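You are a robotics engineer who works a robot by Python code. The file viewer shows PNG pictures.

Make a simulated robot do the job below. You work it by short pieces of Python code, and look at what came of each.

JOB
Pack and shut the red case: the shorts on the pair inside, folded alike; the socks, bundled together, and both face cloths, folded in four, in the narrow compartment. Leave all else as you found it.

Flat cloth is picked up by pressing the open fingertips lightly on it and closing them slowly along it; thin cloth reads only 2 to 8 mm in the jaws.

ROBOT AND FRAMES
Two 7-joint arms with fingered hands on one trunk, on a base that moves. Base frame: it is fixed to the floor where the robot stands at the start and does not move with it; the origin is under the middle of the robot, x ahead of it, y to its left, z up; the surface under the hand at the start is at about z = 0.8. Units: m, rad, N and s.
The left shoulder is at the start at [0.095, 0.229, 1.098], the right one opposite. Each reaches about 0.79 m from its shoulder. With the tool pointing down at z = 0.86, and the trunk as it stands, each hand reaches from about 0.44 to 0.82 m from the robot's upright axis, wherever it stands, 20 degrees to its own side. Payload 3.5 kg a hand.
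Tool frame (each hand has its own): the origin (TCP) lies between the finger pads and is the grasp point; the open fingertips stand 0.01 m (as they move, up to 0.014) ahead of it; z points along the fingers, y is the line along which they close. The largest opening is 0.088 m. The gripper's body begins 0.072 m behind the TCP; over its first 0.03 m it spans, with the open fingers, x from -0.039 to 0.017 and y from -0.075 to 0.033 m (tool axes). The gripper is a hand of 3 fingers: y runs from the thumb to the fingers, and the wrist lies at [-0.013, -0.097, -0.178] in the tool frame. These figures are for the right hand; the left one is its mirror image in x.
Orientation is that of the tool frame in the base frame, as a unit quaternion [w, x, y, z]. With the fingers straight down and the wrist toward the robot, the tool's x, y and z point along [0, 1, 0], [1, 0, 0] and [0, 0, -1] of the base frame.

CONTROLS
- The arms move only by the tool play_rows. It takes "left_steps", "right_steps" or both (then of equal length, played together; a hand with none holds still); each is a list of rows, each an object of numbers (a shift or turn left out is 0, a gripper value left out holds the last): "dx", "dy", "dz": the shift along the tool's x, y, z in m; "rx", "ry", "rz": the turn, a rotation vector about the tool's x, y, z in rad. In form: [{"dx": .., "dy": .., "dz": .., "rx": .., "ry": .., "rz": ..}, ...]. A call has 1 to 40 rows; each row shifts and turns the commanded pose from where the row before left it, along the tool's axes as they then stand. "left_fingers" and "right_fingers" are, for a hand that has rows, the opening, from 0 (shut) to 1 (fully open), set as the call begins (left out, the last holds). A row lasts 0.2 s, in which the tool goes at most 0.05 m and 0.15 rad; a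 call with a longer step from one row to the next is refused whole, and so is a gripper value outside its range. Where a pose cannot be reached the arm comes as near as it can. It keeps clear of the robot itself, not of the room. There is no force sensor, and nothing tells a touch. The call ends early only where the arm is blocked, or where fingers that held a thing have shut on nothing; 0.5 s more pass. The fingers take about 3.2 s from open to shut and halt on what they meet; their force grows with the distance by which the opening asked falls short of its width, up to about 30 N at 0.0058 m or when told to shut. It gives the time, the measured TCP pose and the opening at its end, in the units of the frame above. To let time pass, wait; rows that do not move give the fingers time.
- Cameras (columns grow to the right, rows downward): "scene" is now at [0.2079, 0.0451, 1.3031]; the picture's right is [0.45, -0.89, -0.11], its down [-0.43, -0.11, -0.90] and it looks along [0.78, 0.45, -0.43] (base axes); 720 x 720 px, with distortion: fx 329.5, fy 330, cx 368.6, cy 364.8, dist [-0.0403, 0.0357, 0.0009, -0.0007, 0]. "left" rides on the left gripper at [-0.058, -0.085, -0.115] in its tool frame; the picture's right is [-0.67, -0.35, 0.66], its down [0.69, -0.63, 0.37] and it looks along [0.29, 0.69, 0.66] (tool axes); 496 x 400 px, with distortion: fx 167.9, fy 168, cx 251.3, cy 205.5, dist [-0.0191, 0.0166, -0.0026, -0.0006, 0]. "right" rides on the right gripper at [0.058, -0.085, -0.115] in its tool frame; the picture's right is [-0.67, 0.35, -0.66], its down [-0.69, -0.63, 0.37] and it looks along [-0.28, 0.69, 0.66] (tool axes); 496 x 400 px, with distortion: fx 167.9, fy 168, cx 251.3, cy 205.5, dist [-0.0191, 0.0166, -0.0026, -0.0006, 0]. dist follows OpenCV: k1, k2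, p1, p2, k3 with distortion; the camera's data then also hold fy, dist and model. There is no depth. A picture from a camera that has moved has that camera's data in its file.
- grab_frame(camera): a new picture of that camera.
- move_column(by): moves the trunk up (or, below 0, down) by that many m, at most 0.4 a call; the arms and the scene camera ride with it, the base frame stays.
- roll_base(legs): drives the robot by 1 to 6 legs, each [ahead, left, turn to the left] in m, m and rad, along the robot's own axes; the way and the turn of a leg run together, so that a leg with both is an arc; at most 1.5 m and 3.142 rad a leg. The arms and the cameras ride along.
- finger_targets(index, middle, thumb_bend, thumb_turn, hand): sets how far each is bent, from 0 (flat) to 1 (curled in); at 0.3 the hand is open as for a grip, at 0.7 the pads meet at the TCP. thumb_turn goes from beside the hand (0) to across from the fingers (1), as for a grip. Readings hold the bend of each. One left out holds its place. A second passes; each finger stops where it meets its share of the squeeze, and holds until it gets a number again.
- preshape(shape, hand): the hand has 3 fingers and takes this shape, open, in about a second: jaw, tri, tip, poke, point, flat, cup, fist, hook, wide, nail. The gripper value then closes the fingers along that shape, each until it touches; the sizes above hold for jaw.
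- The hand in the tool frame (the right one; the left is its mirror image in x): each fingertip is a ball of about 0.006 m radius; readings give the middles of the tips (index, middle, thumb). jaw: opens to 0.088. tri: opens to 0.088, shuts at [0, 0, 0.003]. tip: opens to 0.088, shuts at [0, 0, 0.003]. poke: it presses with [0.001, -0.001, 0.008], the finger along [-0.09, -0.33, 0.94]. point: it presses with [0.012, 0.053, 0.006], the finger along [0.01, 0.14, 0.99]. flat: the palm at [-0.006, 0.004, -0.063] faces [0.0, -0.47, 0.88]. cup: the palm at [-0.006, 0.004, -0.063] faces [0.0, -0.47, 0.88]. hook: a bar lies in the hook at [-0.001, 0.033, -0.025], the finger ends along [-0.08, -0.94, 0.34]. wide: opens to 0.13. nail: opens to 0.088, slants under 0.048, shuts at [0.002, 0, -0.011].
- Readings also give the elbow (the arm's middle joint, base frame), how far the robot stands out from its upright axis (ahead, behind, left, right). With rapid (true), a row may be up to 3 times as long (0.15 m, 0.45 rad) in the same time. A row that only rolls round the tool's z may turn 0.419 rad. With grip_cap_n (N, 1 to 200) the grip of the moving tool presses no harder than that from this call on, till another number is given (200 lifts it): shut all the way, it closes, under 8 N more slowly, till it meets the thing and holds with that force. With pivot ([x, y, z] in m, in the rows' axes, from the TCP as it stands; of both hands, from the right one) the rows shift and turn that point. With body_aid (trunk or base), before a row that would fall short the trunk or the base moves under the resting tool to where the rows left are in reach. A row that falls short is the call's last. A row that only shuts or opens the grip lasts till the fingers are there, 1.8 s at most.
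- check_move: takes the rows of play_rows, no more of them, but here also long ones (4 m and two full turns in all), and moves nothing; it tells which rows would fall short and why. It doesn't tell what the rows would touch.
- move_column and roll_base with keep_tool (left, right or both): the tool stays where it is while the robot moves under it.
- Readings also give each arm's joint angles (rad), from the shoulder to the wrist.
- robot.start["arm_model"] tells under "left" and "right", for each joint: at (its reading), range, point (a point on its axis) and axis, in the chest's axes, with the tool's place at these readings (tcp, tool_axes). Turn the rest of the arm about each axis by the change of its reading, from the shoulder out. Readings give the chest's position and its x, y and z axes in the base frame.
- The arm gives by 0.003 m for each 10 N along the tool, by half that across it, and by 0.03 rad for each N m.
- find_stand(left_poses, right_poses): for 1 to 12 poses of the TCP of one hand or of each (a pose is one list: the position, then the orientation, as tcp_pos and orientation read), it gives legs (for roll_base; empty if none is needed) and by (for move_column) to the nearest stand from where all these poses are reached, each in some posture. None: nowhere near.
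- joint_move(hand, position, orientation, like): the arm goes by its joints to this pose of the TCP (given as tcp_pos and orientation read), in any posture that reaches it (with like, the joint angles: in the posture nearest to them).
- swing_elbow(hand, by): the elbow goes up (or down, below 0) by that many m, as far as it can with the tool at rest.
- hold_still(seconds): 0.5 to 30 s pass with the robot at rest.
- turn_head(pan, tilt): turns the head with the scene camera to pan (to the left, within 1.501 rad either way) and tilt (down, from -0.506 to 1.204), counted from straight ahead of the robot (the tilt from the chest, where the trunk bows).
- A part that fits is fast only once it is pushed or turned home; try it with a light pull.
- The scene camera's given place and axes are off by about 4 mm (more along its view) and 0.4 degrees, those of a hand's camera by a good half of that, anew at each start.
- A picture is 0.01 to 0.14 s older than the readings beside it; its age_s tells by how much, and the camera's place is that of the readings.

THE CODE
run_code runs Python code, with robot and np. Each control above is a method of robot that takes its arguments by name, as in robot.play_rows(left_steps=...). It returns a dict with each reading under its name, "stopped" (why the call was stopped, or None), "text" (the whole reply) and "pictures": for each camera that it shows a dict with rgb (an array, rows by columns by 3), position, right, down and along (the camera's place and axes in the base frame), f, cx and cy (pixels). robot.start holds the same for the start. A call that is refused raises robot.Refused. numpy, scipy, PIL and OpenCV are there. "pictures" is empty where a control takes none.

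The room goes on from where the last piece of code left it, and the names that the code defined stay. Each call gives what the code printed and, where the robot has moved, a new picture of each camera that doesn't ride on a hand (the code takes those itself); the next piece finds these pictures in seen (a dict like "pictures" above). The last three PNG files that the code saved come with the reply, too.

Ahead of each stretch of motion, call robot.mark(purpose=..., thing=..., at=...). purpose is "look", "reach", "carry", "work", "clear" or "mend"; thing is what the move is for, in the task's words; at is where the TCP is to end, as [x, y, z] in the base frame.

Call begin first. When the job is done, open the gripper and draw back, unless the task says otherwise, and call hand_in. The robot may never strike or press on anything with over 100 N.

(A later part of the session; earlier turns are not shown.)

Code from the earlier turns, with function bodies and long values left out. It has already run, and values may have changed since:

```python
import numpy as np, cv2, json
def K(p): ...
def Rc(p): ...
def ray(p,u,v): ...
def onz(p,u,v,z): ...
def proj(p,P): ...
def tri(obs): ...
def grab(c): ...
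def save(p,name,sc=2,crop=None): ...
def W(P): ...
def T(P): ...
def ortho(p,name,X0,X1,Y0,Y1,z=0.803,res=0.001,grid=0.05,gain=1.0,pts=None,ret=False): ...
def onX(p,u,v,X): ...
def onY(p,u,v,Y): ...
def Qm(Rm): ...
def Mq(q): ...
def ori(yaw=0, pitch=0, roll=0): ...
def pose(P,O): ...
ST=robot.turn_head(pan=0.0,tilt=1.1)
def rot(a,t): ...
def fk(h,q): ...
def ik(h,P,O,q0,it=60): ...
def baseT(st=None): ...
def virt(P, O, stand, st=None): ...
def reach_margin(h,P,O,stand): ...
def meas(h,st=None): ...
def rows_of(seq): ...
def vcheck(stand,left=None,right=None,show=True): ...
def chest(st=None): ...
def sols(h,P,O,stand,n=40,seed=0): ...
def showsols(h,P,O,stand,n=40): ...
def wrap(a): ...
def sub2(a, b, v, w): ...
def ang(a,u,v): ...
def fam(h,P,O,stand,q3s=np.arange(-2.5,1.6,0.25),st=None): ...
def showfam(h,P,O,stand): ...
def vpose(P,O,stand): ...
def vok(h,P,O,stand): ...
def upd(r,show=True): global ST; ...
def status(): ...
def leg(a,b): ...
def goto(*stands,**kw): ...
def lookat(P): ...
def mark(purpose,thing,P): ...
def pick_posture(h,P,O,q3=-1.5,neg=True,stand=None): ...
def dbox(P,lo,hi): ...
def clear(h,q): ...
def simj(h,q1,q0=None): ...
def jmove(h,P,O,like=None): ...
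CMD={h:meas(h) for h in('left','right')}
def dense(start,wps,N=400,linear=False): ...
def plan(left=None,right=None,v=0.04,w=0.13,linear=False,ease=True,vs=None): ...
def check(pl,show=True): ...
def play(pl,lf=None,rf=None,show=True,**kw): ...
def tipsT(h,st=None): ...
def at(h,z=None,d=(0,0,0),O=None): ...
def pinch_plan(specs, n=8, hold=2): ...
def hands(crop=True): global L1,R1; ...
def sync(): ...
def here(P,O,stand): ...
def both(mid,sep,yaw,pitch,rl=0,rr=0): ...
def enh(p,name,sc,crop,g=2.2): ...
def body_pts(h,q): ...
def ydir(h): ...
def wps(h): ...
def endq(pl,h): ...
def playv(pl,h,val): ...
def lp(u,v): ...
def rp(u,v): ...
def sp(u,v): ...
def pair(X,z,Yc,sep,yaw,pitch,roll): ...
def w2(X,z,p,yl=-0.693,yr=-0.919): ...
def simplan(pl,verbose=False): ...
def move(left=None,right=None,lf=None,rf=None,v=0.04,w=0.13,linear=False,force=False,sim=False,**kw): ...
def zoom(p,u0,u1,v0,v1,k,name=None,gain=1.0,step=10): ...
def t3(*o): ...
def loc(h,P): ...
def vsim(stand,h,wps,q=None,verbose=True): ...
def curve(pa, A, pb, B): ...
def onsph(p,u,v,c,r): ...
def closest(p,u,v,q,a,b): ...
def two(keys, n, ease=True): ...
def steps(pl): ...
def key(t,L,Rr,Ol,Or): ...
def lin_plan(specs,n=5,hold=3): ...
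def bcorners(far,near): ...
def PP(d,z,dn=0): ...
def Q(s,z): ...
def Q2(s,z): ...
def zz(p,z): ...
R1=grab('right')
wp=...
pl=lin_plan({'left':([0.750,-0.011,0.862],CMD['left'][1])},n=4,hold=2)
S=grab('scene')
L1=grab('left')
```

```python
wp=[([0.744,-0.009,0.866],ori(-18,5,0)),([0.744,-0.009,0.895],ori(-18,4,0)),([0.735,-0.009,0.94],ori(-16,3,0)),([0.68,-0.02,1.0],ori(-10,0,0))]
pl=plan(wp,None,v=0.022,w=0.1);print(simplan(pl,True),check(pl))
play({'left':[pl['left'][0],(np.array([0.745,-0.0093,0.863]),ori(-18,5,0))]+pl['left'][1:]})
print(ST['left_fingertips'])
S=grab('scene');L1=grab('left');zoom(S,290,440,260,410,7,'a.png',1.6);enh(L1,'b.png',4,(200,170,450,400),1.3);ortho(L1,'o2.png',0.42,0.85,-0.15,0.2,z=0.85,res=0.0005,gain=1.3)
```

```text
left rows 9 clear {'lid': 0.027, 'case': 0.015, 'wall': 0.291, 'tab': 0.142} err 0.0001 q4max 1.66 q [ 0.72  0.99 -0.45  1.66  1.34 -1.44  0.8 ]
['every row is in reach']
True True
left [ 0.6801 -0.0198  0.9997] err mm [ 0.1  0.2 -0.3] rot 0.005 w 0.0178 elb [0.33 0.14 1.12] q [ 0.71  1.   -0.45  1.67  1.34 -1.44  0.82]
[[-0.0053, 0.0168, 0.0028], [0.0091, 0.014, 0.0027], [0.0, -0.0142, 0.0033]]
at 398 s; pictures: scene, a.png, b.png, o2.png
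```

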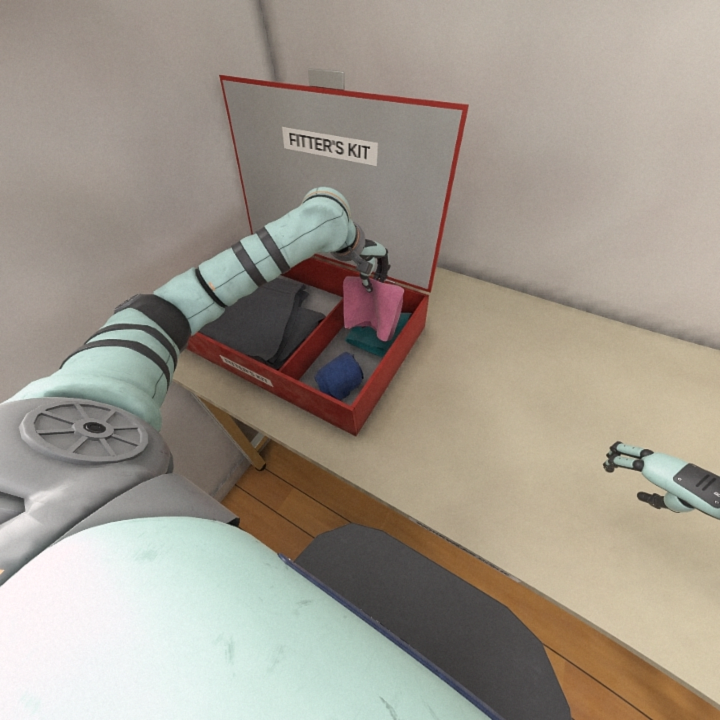

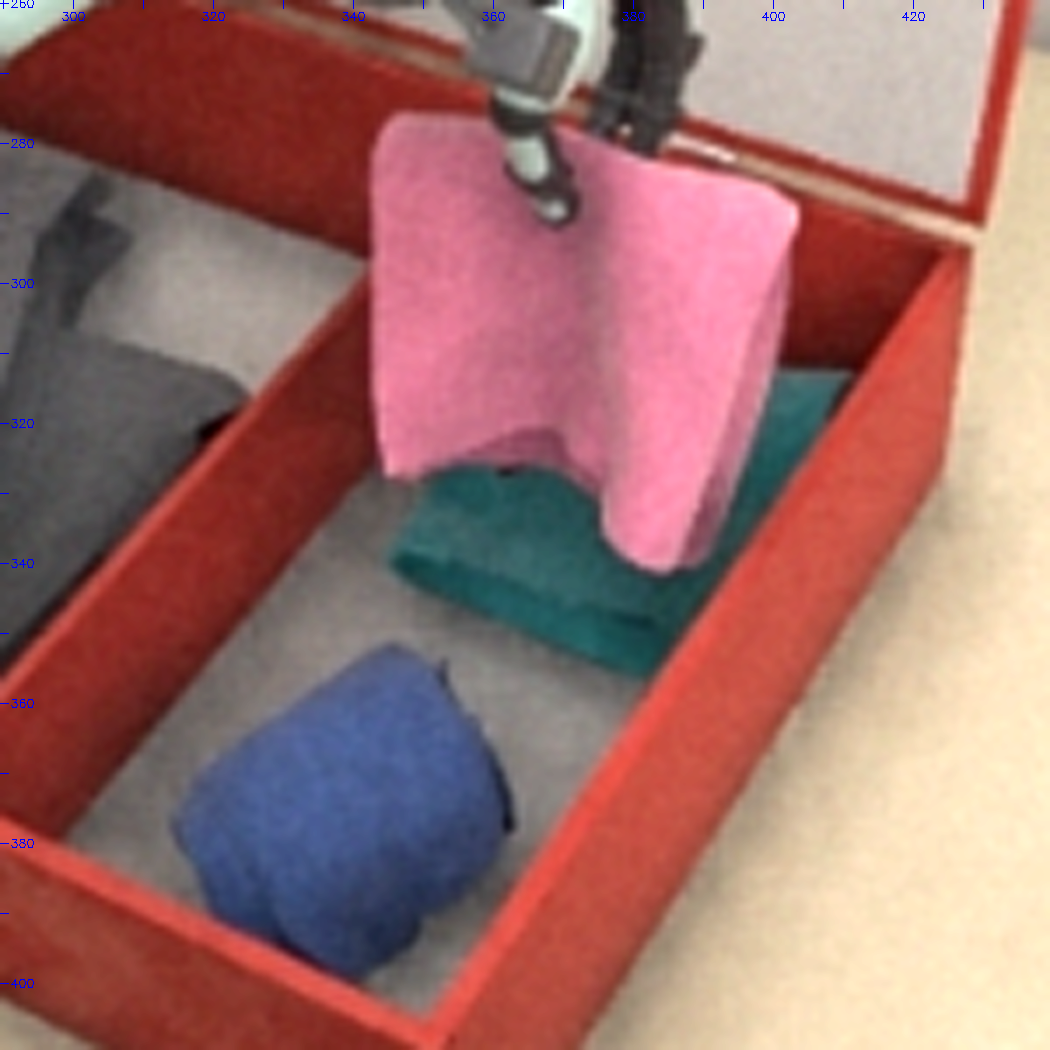

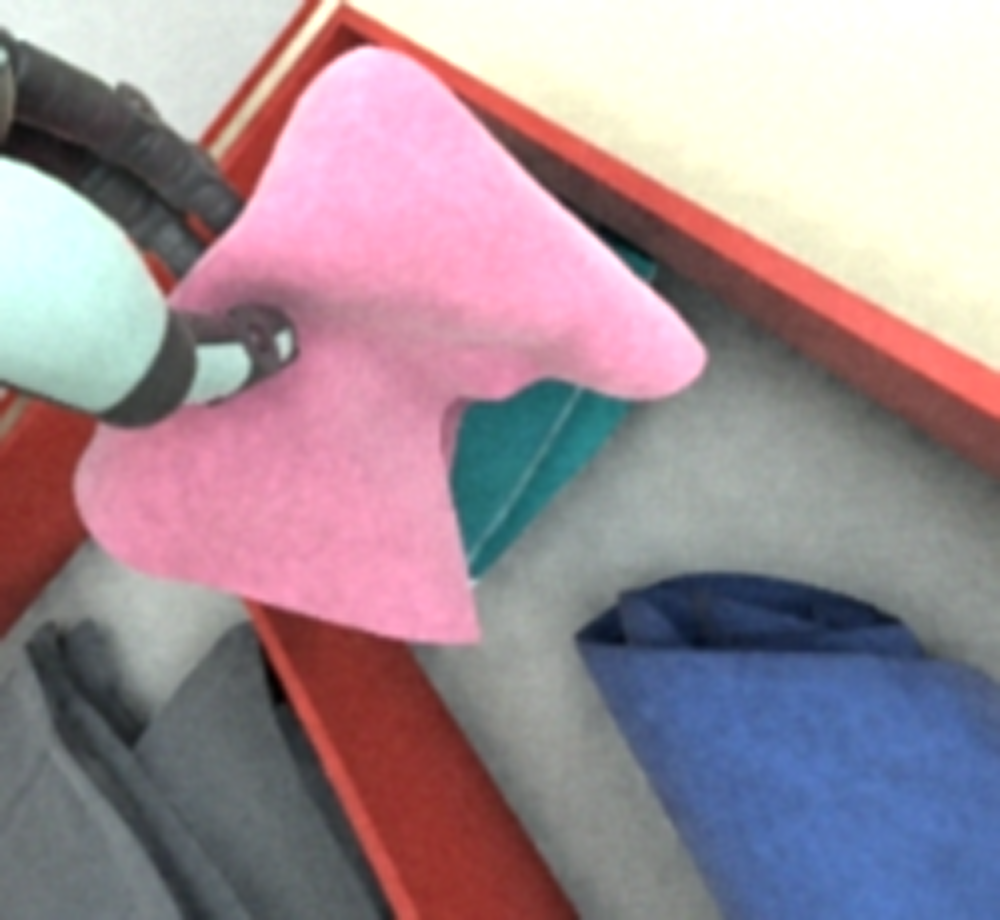

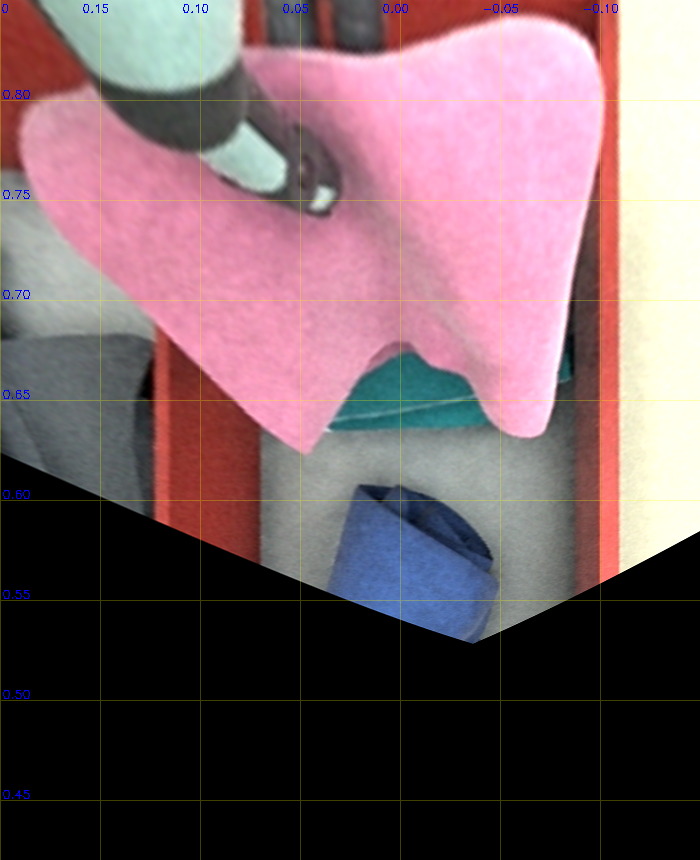

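```python
for nm,a,b in [('left bottom',(345,328),(320,330)),('right bottom',(384,341),(376,259)),('fold left',(345,277),(219,290)),('fold right',(403,290),(295,182))]:
    print(nm);loc('left',t3((S,*a),(L1,*b)))
print('rim back right inner',T(onz(L1,286,175.5,0.909)).round(3),T(onz(S,423.5,297,0.909)).round(3))
ortho(S,'o1.png',0.40,0.90,-0.2,0.5,z=0.909,res=0.0007,gain=1.4)
```

```text
left bottom
[0.6125 0.0189 0.9193] [0.0009, 0.0009]
   across 0.027 along y -0.073 dz -0.08
right bottom
[ 0.6225 -0.0691  0.9136] [0.0012, 0.0012]
   across -0.058 along y -0.048 dz -0.086
fold left
[0.6872 0.0589 0.9871] [0.0023, 0.0023]
   across 0.079 along y -0.006 dz -0.013
fold right
[ 0.6845 -0.0778  1.0051] [0.0028, 0.0028]
   across -0.056 along y 0.014 dz 0.005
rim back right inner [ 0.79  -0.091  0.909] [ 0.795 -0.085  0.909]
at 398 s; pictures: o1.png
```

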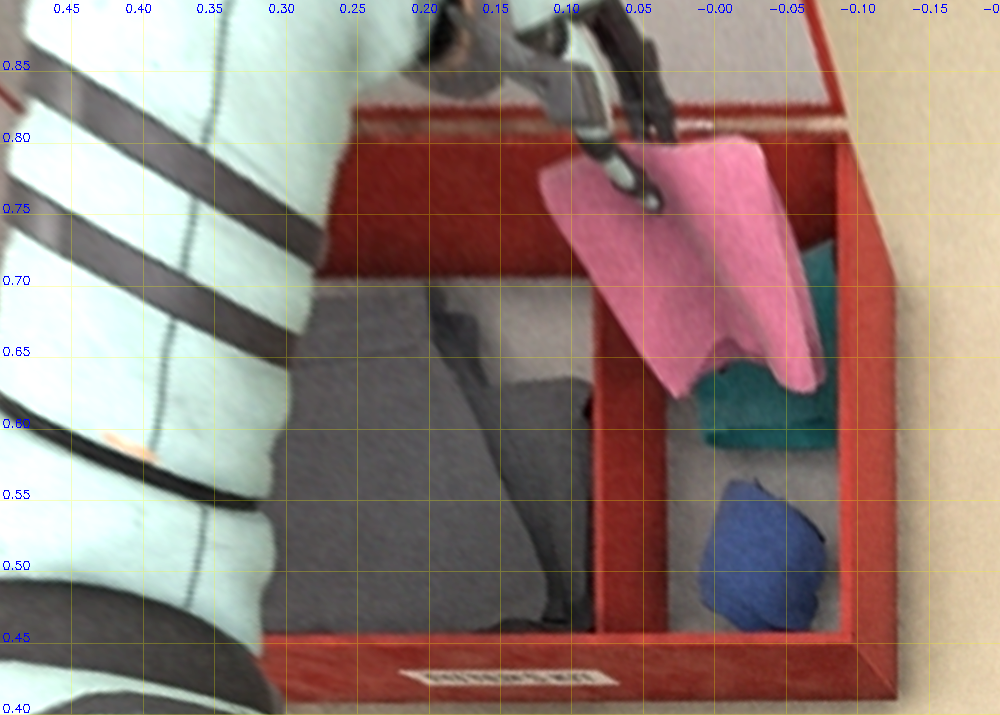

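```python
mark('mend','pink face cloth',[0.742,-0.012,0.862])
wp=[([0.68,-0.014,0.95],ori(-10,-3,0)),([0.695,-0.012,0.923],ori(-10,0,0)),([0.724,-0.012,0.888],ori(-10,4,0)),([0.742,-0.012,0.862],ori(-10,8,0))]
move(wp,None,v=0.018,w=0.08,sim=True)
print(ST['left_fingertips'])
mark('clear','pink face cloth',[0.735,-0.011,0.862])
pl=lin_plan({'left':([0.735,-0.011,0.863],ori(-10,8,0))},n=4,hold=1)
play(pl,lf=0.042);print(ST['left_fingertips'])
S=grab('scene');L1=grab('left');zoom(S,320,440,270,380,8,'a.png',1.6);enh(L1,'b.png',3,(130,130,496,400),1.3)
```

```text
left rows 10 clear {'lid': 0.032, 'case': 0.019, 'wall': 0.299, 'tab': 0.129} err 0.0002 q4max 1.64 q [ 0.67  0.72 -0.51  1.17  1.01 -0.86  0.37]
left [ 0.742  -0.0122  0.8622] err mm [-0.  -0.2  0.2] rot 0.008 w 0.0178 elb [0.34 0.08 1.06] q [ 0.66  0.73 -0.51  1.2   1.01 -0.87  0.4 ]
[[-0.0053, 0.0168, 0.0028], [0.0091, 0.014, 0.0027], [0.0, -0.0142, 0.0033]]
left [ 0.7357 -0.0108  0.8631] err mm [0.7 0.2 0.1] rot 0.008 w 0.0434 elb [0.34 0.09 1.06] q [ 0.64  0.74 -0.5   1.24  1.   -0.88  0.43]
[[-0.0048, 0.0264, 0.0035], [0.0093, 0.0274, 0.0028], [-0.0016, -0.0304, 0.002]]
at 402 s; pictures: scene, a.png, b.png
```

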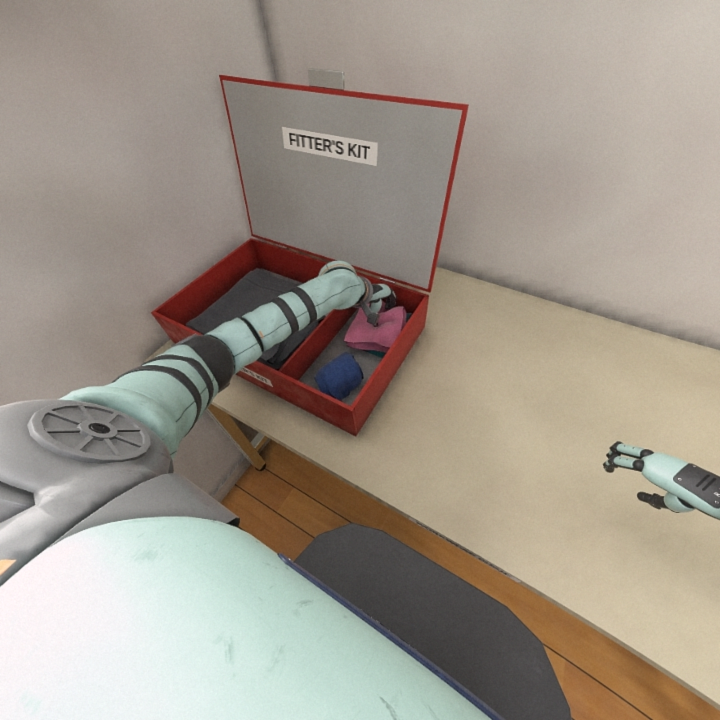

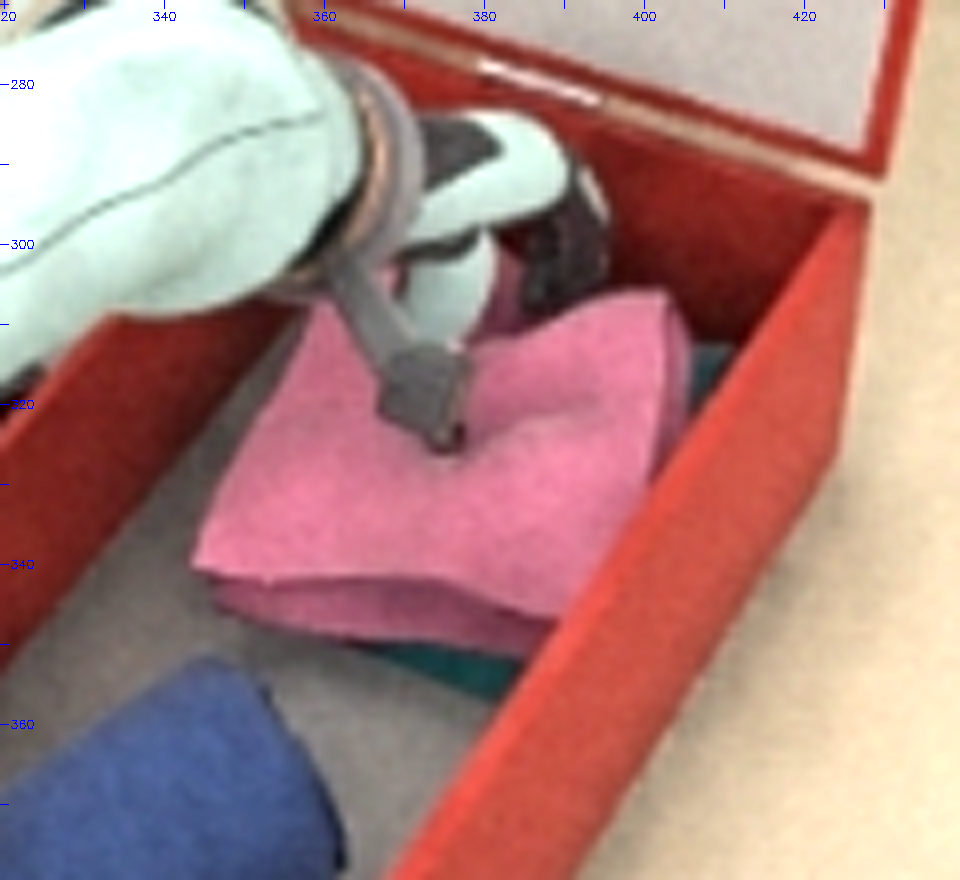

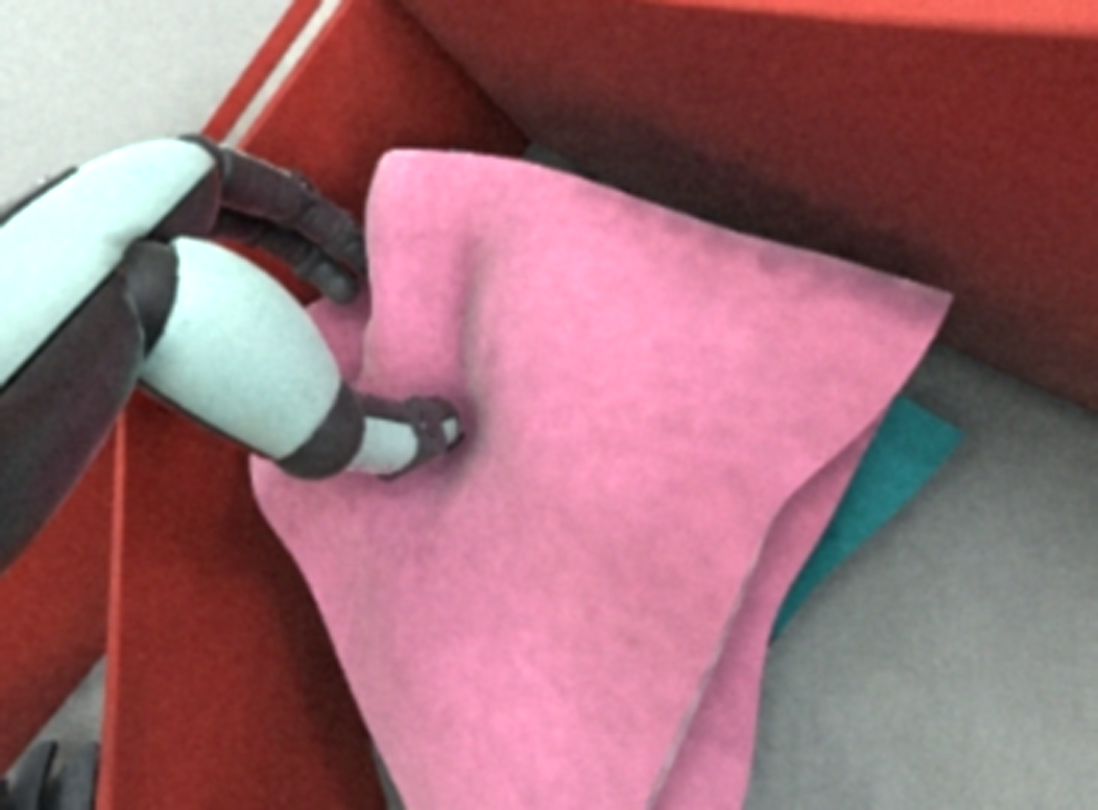

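```python
mark('clear','pink face cloth',[0.69,-0.02,0.99])
wp=[([0.739,-0.011,0.875],ori(-10,8,0)),([0.738,-0.011,0.905],ori(-10,7,0)),([0.72,-0.012,0.95],ori(-10,4,0))]
move(wp,None,v=0.02,w=0.1,sim=True)
S=grab('scene');L1=grab('left');zoom(S,320,440,270,380,8,'a.png',1.6);enh(L1,'b.png',3,(150,130,496,400),1.2)
```

```text
left rows 6 clear {'lid': 0.027, 'case': 0.016, 'wall': 0.296, 'tab': 0.14} err 0.0001 q4max 1.44 q [ 0.71  0.87 -0.47  1.44  1.18 -1.2   0.6 ]
left [ 0.7199 -0.0124  0.9505] err mm [-0.1 -0.4  0.5] rot 0.002 w 0.0425 elb [0.34 0.11 1.09] q [ 0.7   0.88 -0.47  1.47  1.18 -1.21  0.62]
at 403 s; pictures: scene, a.png, b.png
```

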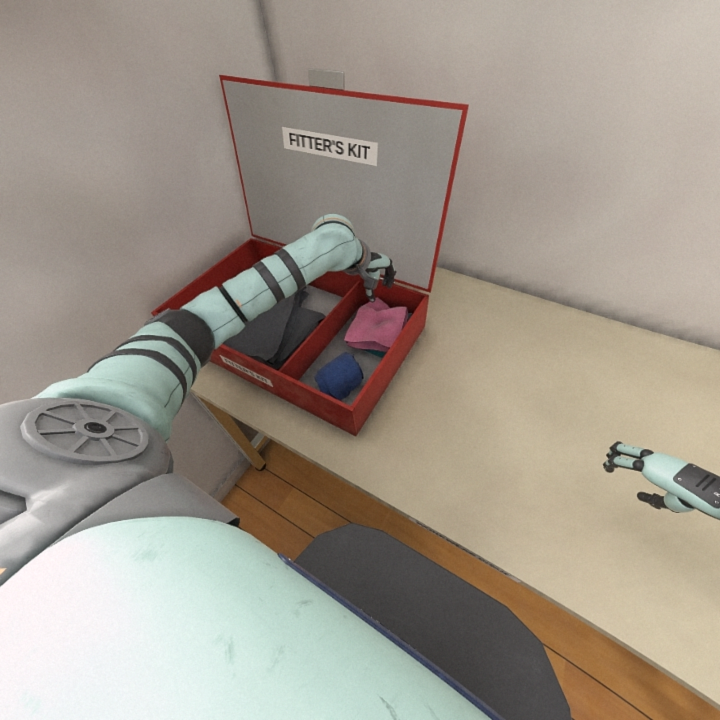

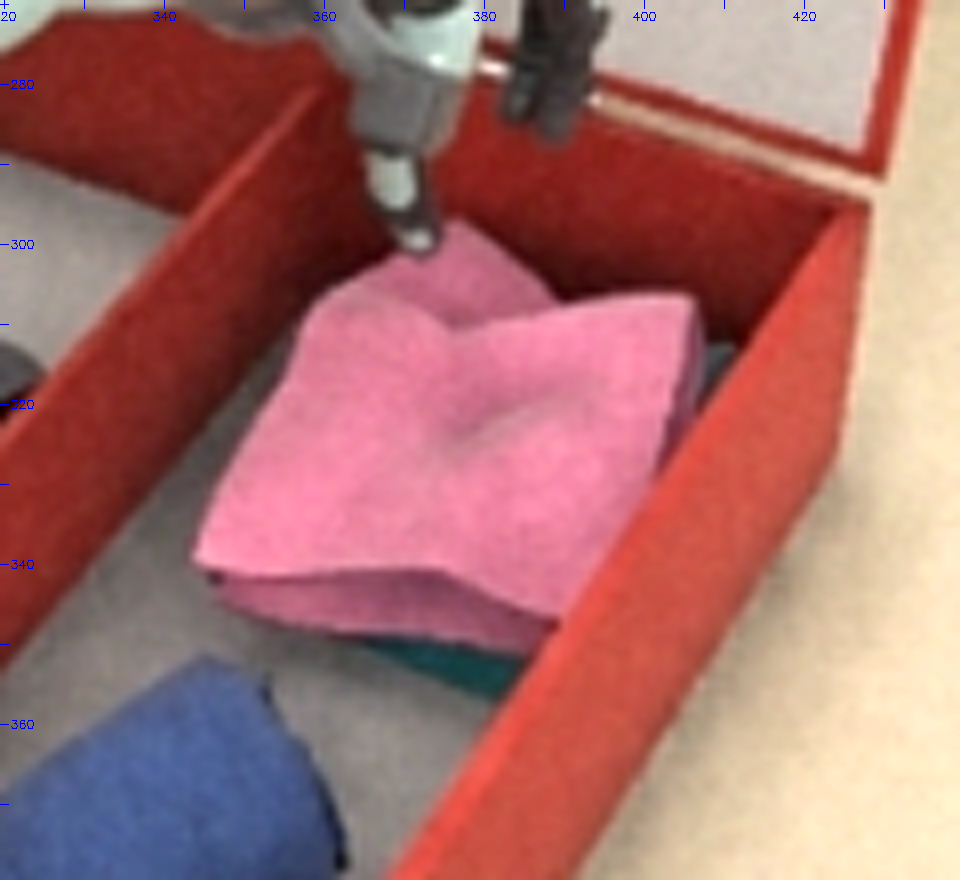

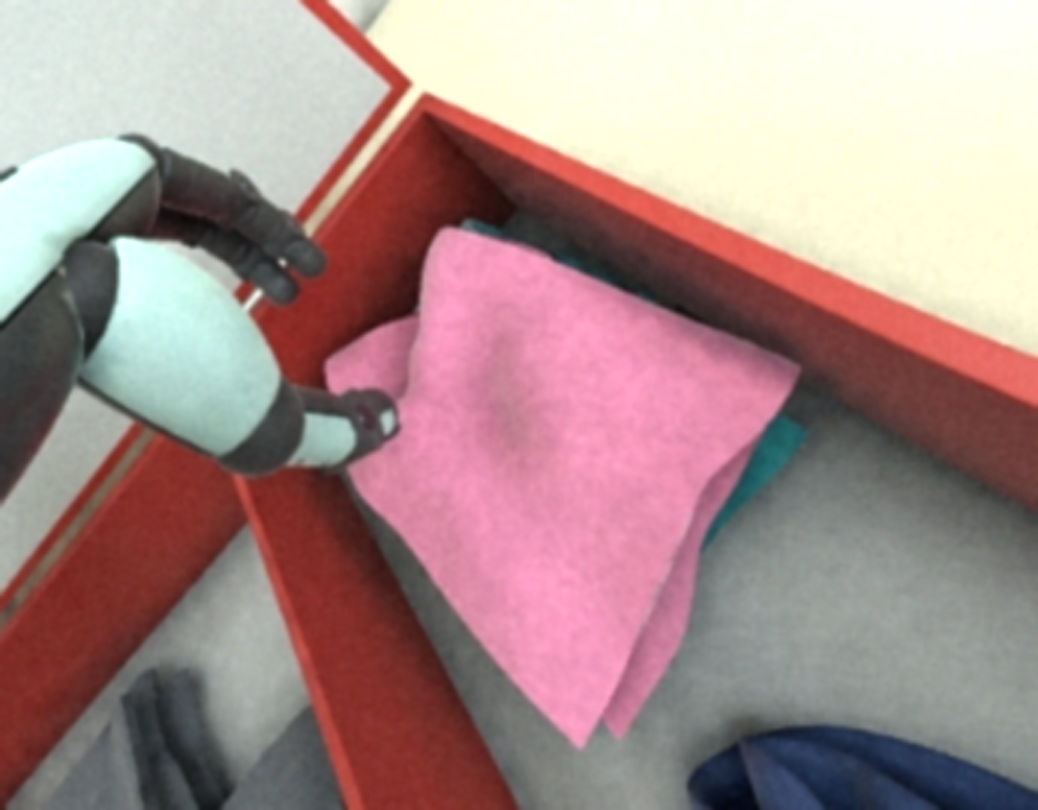

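```python
for nm,a,b in [('top near left',(343.5,339.5),(343.5,379)),('2nd near left',(346,344),(356,376)),('fold right',(406,306.5),(300,206)),('far left point',(376,297),(258.5,250)),('top edge kink',(375,340.7),(383,295)),('left hump',(359,308),(272,296)),('dent',(376,311),(286,262))]:
    print(nm);t3((S,*a),(L1,*b))
for z in (0.84,0.85,0.86): print(z,T(onz(L1,416,253,z)).round(3))
ortho(L1,'o2.png',0.55,0.85,-0.13,0.13,z=0.86,res=0.0003,gain=1.1)
zoom(S,335,415,290,360,13,'a.png',1.35,step=5);None
```

```text
top near left
[0.6254 0.0363 0.8599] [0.0017, 0.0017]
2nd near left
[0.6224 0.0286 0.8514] [0.0015, 0.0015]
fold right
[ 0.75   -0.0589  0.9003] [0.0037, 0.0037]
far left point
[0.7404 0.0124 0.9121] [0.001, 0.001]
top edge kink
[ 0.642  -0.04    0.8807] [0.0021, 0.0021]
left hump
[0.6983 0.0347 0.9001] [0.0018, 0.0018]
dent
[0.7177 0.0012 0.8904] [0.0001, 0.0001]
0.84 [ 0.654 -0.088  0.84 ]
0.85 [ 0.653 -0.087  0.85 ]
0.86 [ 0.651 -0.085  0.86 ]
at 403 s; pictures: o2.png, a.png
```

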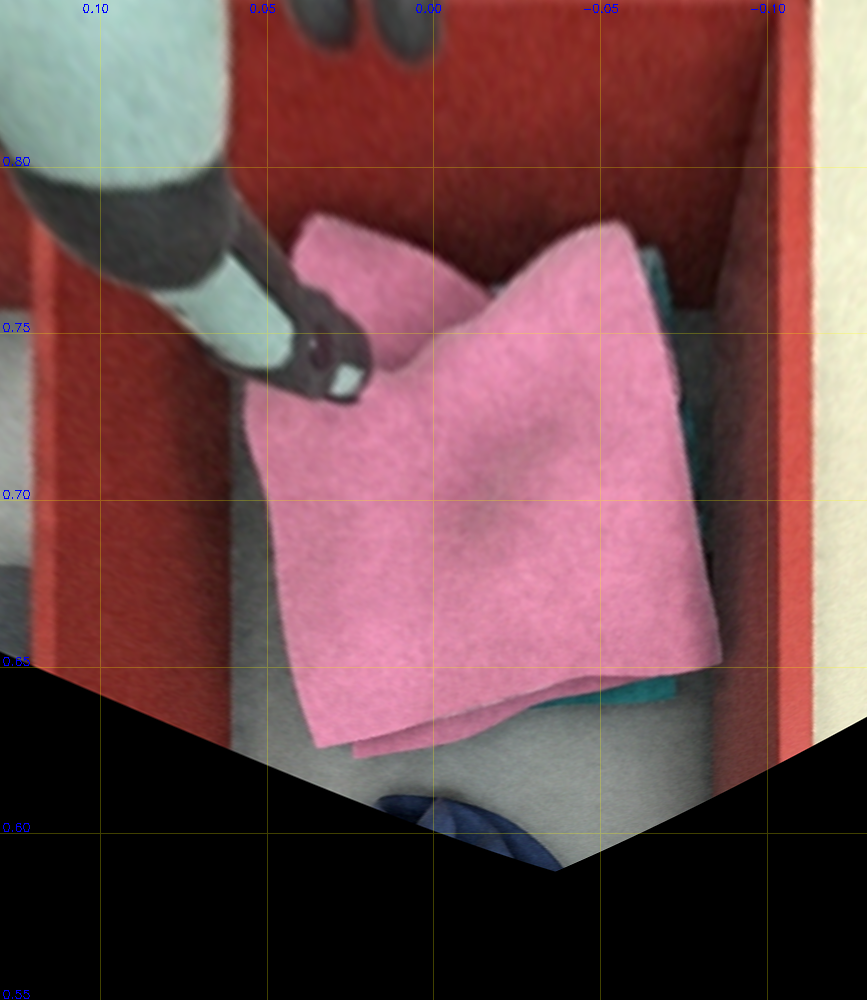

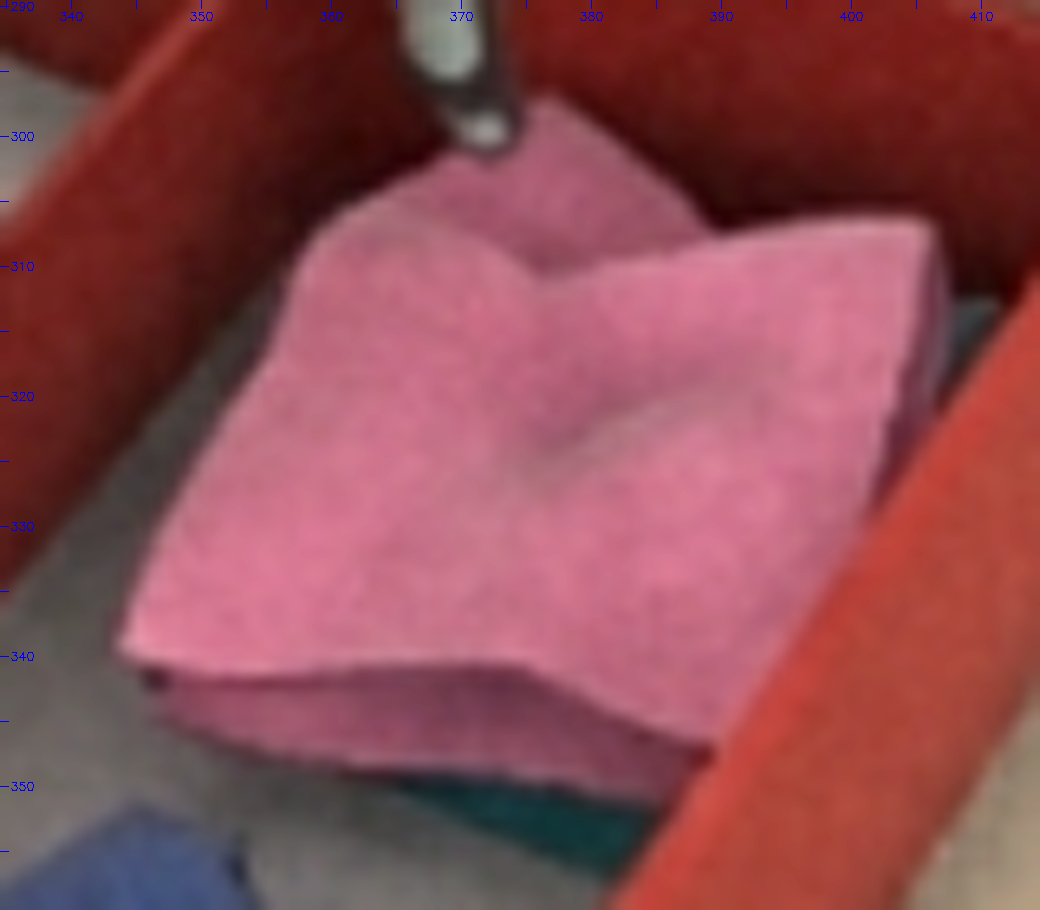

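```python
mark('work','pink face cloth',[0.755,-0.013,0.858])
wp=[([0.705,-0.013,0.955],ori(-45,2,6)),([0.705,-0.013,0.945],ori(-85,0,12))]
test=wp+[([0.735,-0.013,0.905],ori(-85,0,14)),([0.757,-0.013,0.85],ori(-85,0,16))]
print(simplan(plan(test,None),True))
move(wp,None,lf=0.06,v=0.03,w=0.14,sim=True)
S=grab('scene');L1=grab('left');zoom(S,320,440,270,380,8,'a.png',1.6);enh(L1,'b.png',3,(150,100,496,400),1.2)
```

```text
left rows 14 clear {'lid': 0.045, 'case': 0.03, 'wall': 0.308, 'tab': 0.131} err 0.0172 q4max 1.44 q [ 1.1   0.52 -0.45  0.19  1.97 -1.39 -1.66]
False
left rows 11 clear {'lid': 0.056, 'case': 0.052, 'wall': 0.316, 'tab': 0.222} err 0.0002 q4max 1.44 q [ 0.89  0.79 -0.43  0.96  2.05 -1.63 -1.03]
left [ 0.7053 -0.0134  0.9447] err mm [ 0.3 -0.4 -0.3] rot 0.008 w 0.0574 elb [0.38 0.08 1.12] q [ 0.87  0.8  -0.42  0.99  2.05 -1.64 -1.01]
at 406 s; pictures: scene, a.png, b.png
```

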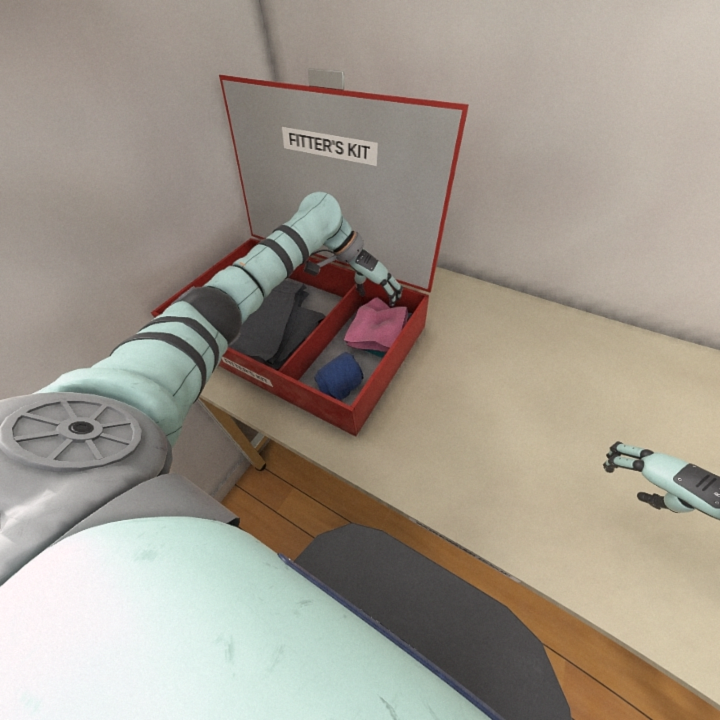

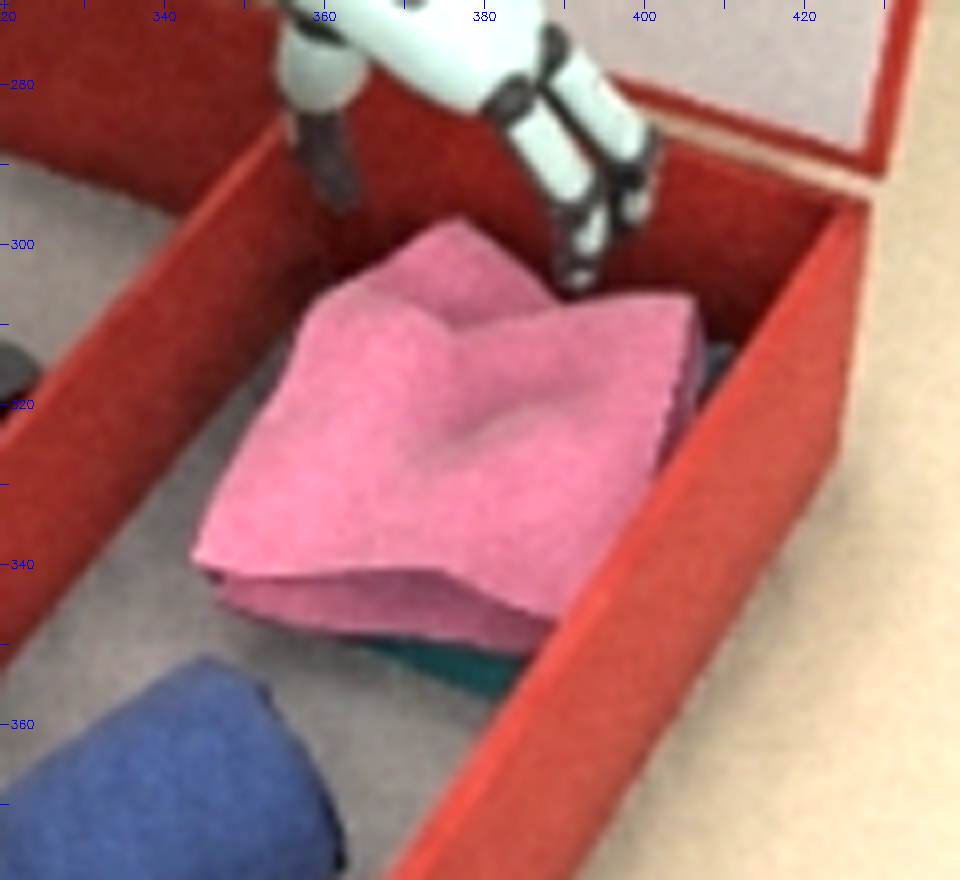

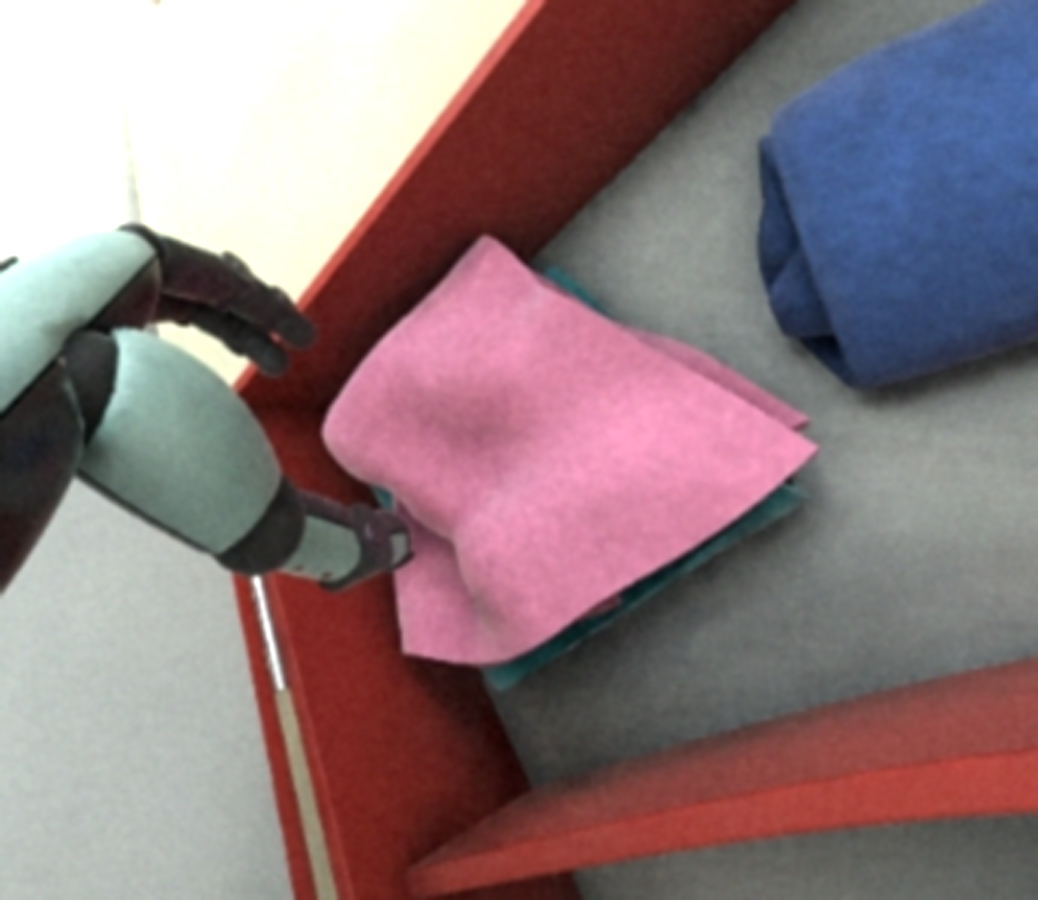

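```python
L2=L1
zoom(L2,270,435,230,340,7,'a.png',1.8,step=5)
for z in (0.825,0.835,0.845): print(z,T(onz(L2,356,300.5,z)).round(3),T(onz(L2,343,305,z)).round(3))
print('cam',T(np.array(L2['position'])))
print('point');t3((S,376,297),(L2,284.5,317.5));print('top near left');t3((S,343.5,339.5),(L2,422.5,249))
print('teal near left',T(onz(L2,417,265,0.82)).round(3),'teal far left',T(onz(L2,316,329,0.82)).round(3))
```

```text
0.825 [0.712 0.051 0.825] [0.728 0.05  0.825]
0.835 [0.708 0.052 0.835] [0.723 0.05  0.835]
0.845 [0.703 0.052 0.845] [0.718 0.051 0.845]
cam [0.6171 0.0651 1.0433]
point
[0.7835 0.0384 0.867 ] [0.0014, 0.0014]
top near left
[0.6297 0.0418 0.8538] [0.0005, 0.0005]
teal near left [0.645 0.047 0.82 ] teal far left [0.781 0.059 0.82 ]
at 406 s; pictures: a.png
```

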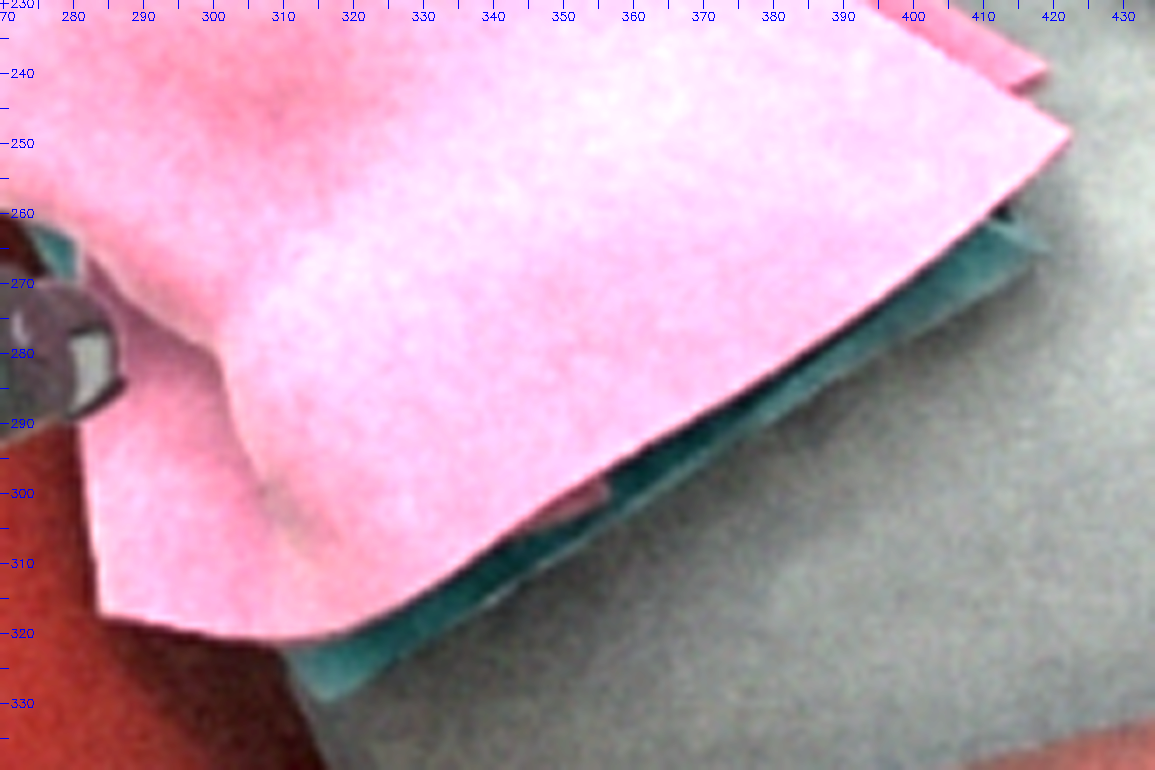

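```python
zoom(L2,245,345,165,330,7,'a.png',1.15,step=5)
print('fold right');t3((S,405.5,306.5),(L2,258,243))
print('dent');t3((S,376,311),(L2,301,280))
print('crest');curve(L2,[(262,251),(270,258),(280,263),(290,273),(297,278)],S,[(406,306.5),(398,306.3),(388,308),(381,310),(376,311)])
print('left edge');curve(L2,[(300,320),(315,320.5),(330,314),(350,300),(375,285),(400,268)],S,[(376,297),(367,303),(359,307),(355,317),(350,324),(343.5,339.5)])
print('near edge');curve(L2,[(330,195),(350,205),(370,214),(400,235)],S,[(343.5,339.5),(352,341.5),(365,340.5),(375,340.7),(383,344.5),(390,347)])
print('near right',[T(onz(L2,311.7,178.3,z)).round(3) for z in (0.85,0.86)])
```

```text
fold right
[ 0.7647 -0.053   0.8862] [0.0029, 0.0029]
dent
[0.7386 0.0139 0.866 ] [0.0014, 0.0014]
crest
(262, 251) [397.  306.5] [ 0.756 -0.035  0.889] [0.0001, 0.0001]
(270, 258) [391.8 307.4] [ 0.753 -0.023  0.884] [0.0001, 0.0001]
(280, 263) [385.1 308.8] [ 0.743 -0.01   0.882] [0.0, 0.0]
(290, 273) [380.5 310.1] [0.743 0.003 0.872] [0.0001, 0.0001]
(297, 278) [376.7 310.9] [0.739 0.011 0.869] [0.0, 0.0]
left edge
(300, 320) [368.9 301.8] [0.763 0.047 0.865] [0.0001, 0.0001]
(315, 320.5) [362.9 305.1] [0.744 0.054 0.866] [0.0, 0.0]
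(330, 314) [358.2 309.1] [0.722 0.055 0.87 ] [0.0001, 0.0001]
(350, 300) [355. 317.] [0.7   0.051 0.863] [0.0001, 0.0001]
(375, 285) [350. 324.] [0.674 0.05  0.863] [0.0003, 0.0003]
(400, 268) [346.2 333.1] [0.651 0.047 0.854] [0.0002, 0.0002]
near edge
(330, 195) [377.2 341.7] [ 0.649 -0.039  0.869] [0.0, 0.0]
(350, 205) [366.7 340.5] [ 0.642 -0.016  0.869] [0.0001, 0.0001]
(370, 214) [359.2 340.9] [0.636 0.001 0.864] [0.0001, 0.0001]
(400, 235) [349.4 340.9] [0.632 0.026 0.855] [0.0001, 0.0001]
near right [array([ 0.656, -0.09 ,  0.85 ]), array([ 0.654, -0.082,  0.86 ])]
at 406 s; pictures: a.png
```

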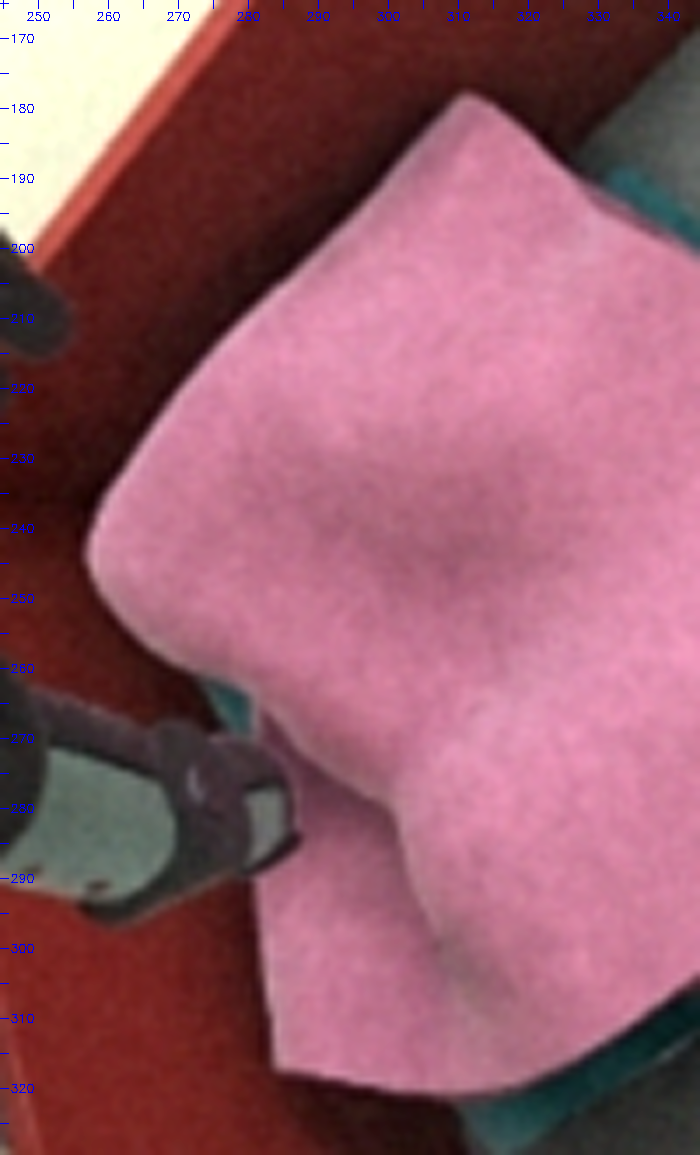

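```python
Or_=ori(8,5,0);G=np.array([0.740,-0.012,0.862])
mark('mend','pink face cloth',G)
wp=[([0.712,-0.013,0.955],ori(-40,3,5)),([0.735,-0.012,0.925],ori(2,5,0)),([0.740,-0.012,0.895],Or_),(G,Or_)]
move(wp,None,lf=0.036,v=0.025,w=0.14,sim=True)
print(tipsT('left'))
S=grab('scene');L1=grab('left');zoom(S,320,440,270,380,8,'a.png',1.6);enh(L1,'b.png',3,(150,130,496,400),1.2)
```

```text
left rows 15 clear {'lid': 0.02, 'case': 0.008, 'wall': 0.288, 'tab': 0.133} err 0.0002 q4max 1.39 q [ 0.7   0.7  -0.57  1.23  0.76 -1.07  0.96]
left [ 0.7409 -0.012   0.8626] err mm [0.9 0.  0.6] rot 0.006 w 0.0369 elb [0.35 0.07 1.06] q [ 0.69  0.69 -0.54  1.25  0.77 -1.09  0.95]
[[ 0.7663 -0.0136  0.8617]
 [ 0.7648  0.0003  0.862 ]
 [ 0.7165 -0.0154  0.8583]]
at 410 s; pictures: scene, a.png, b.png
```

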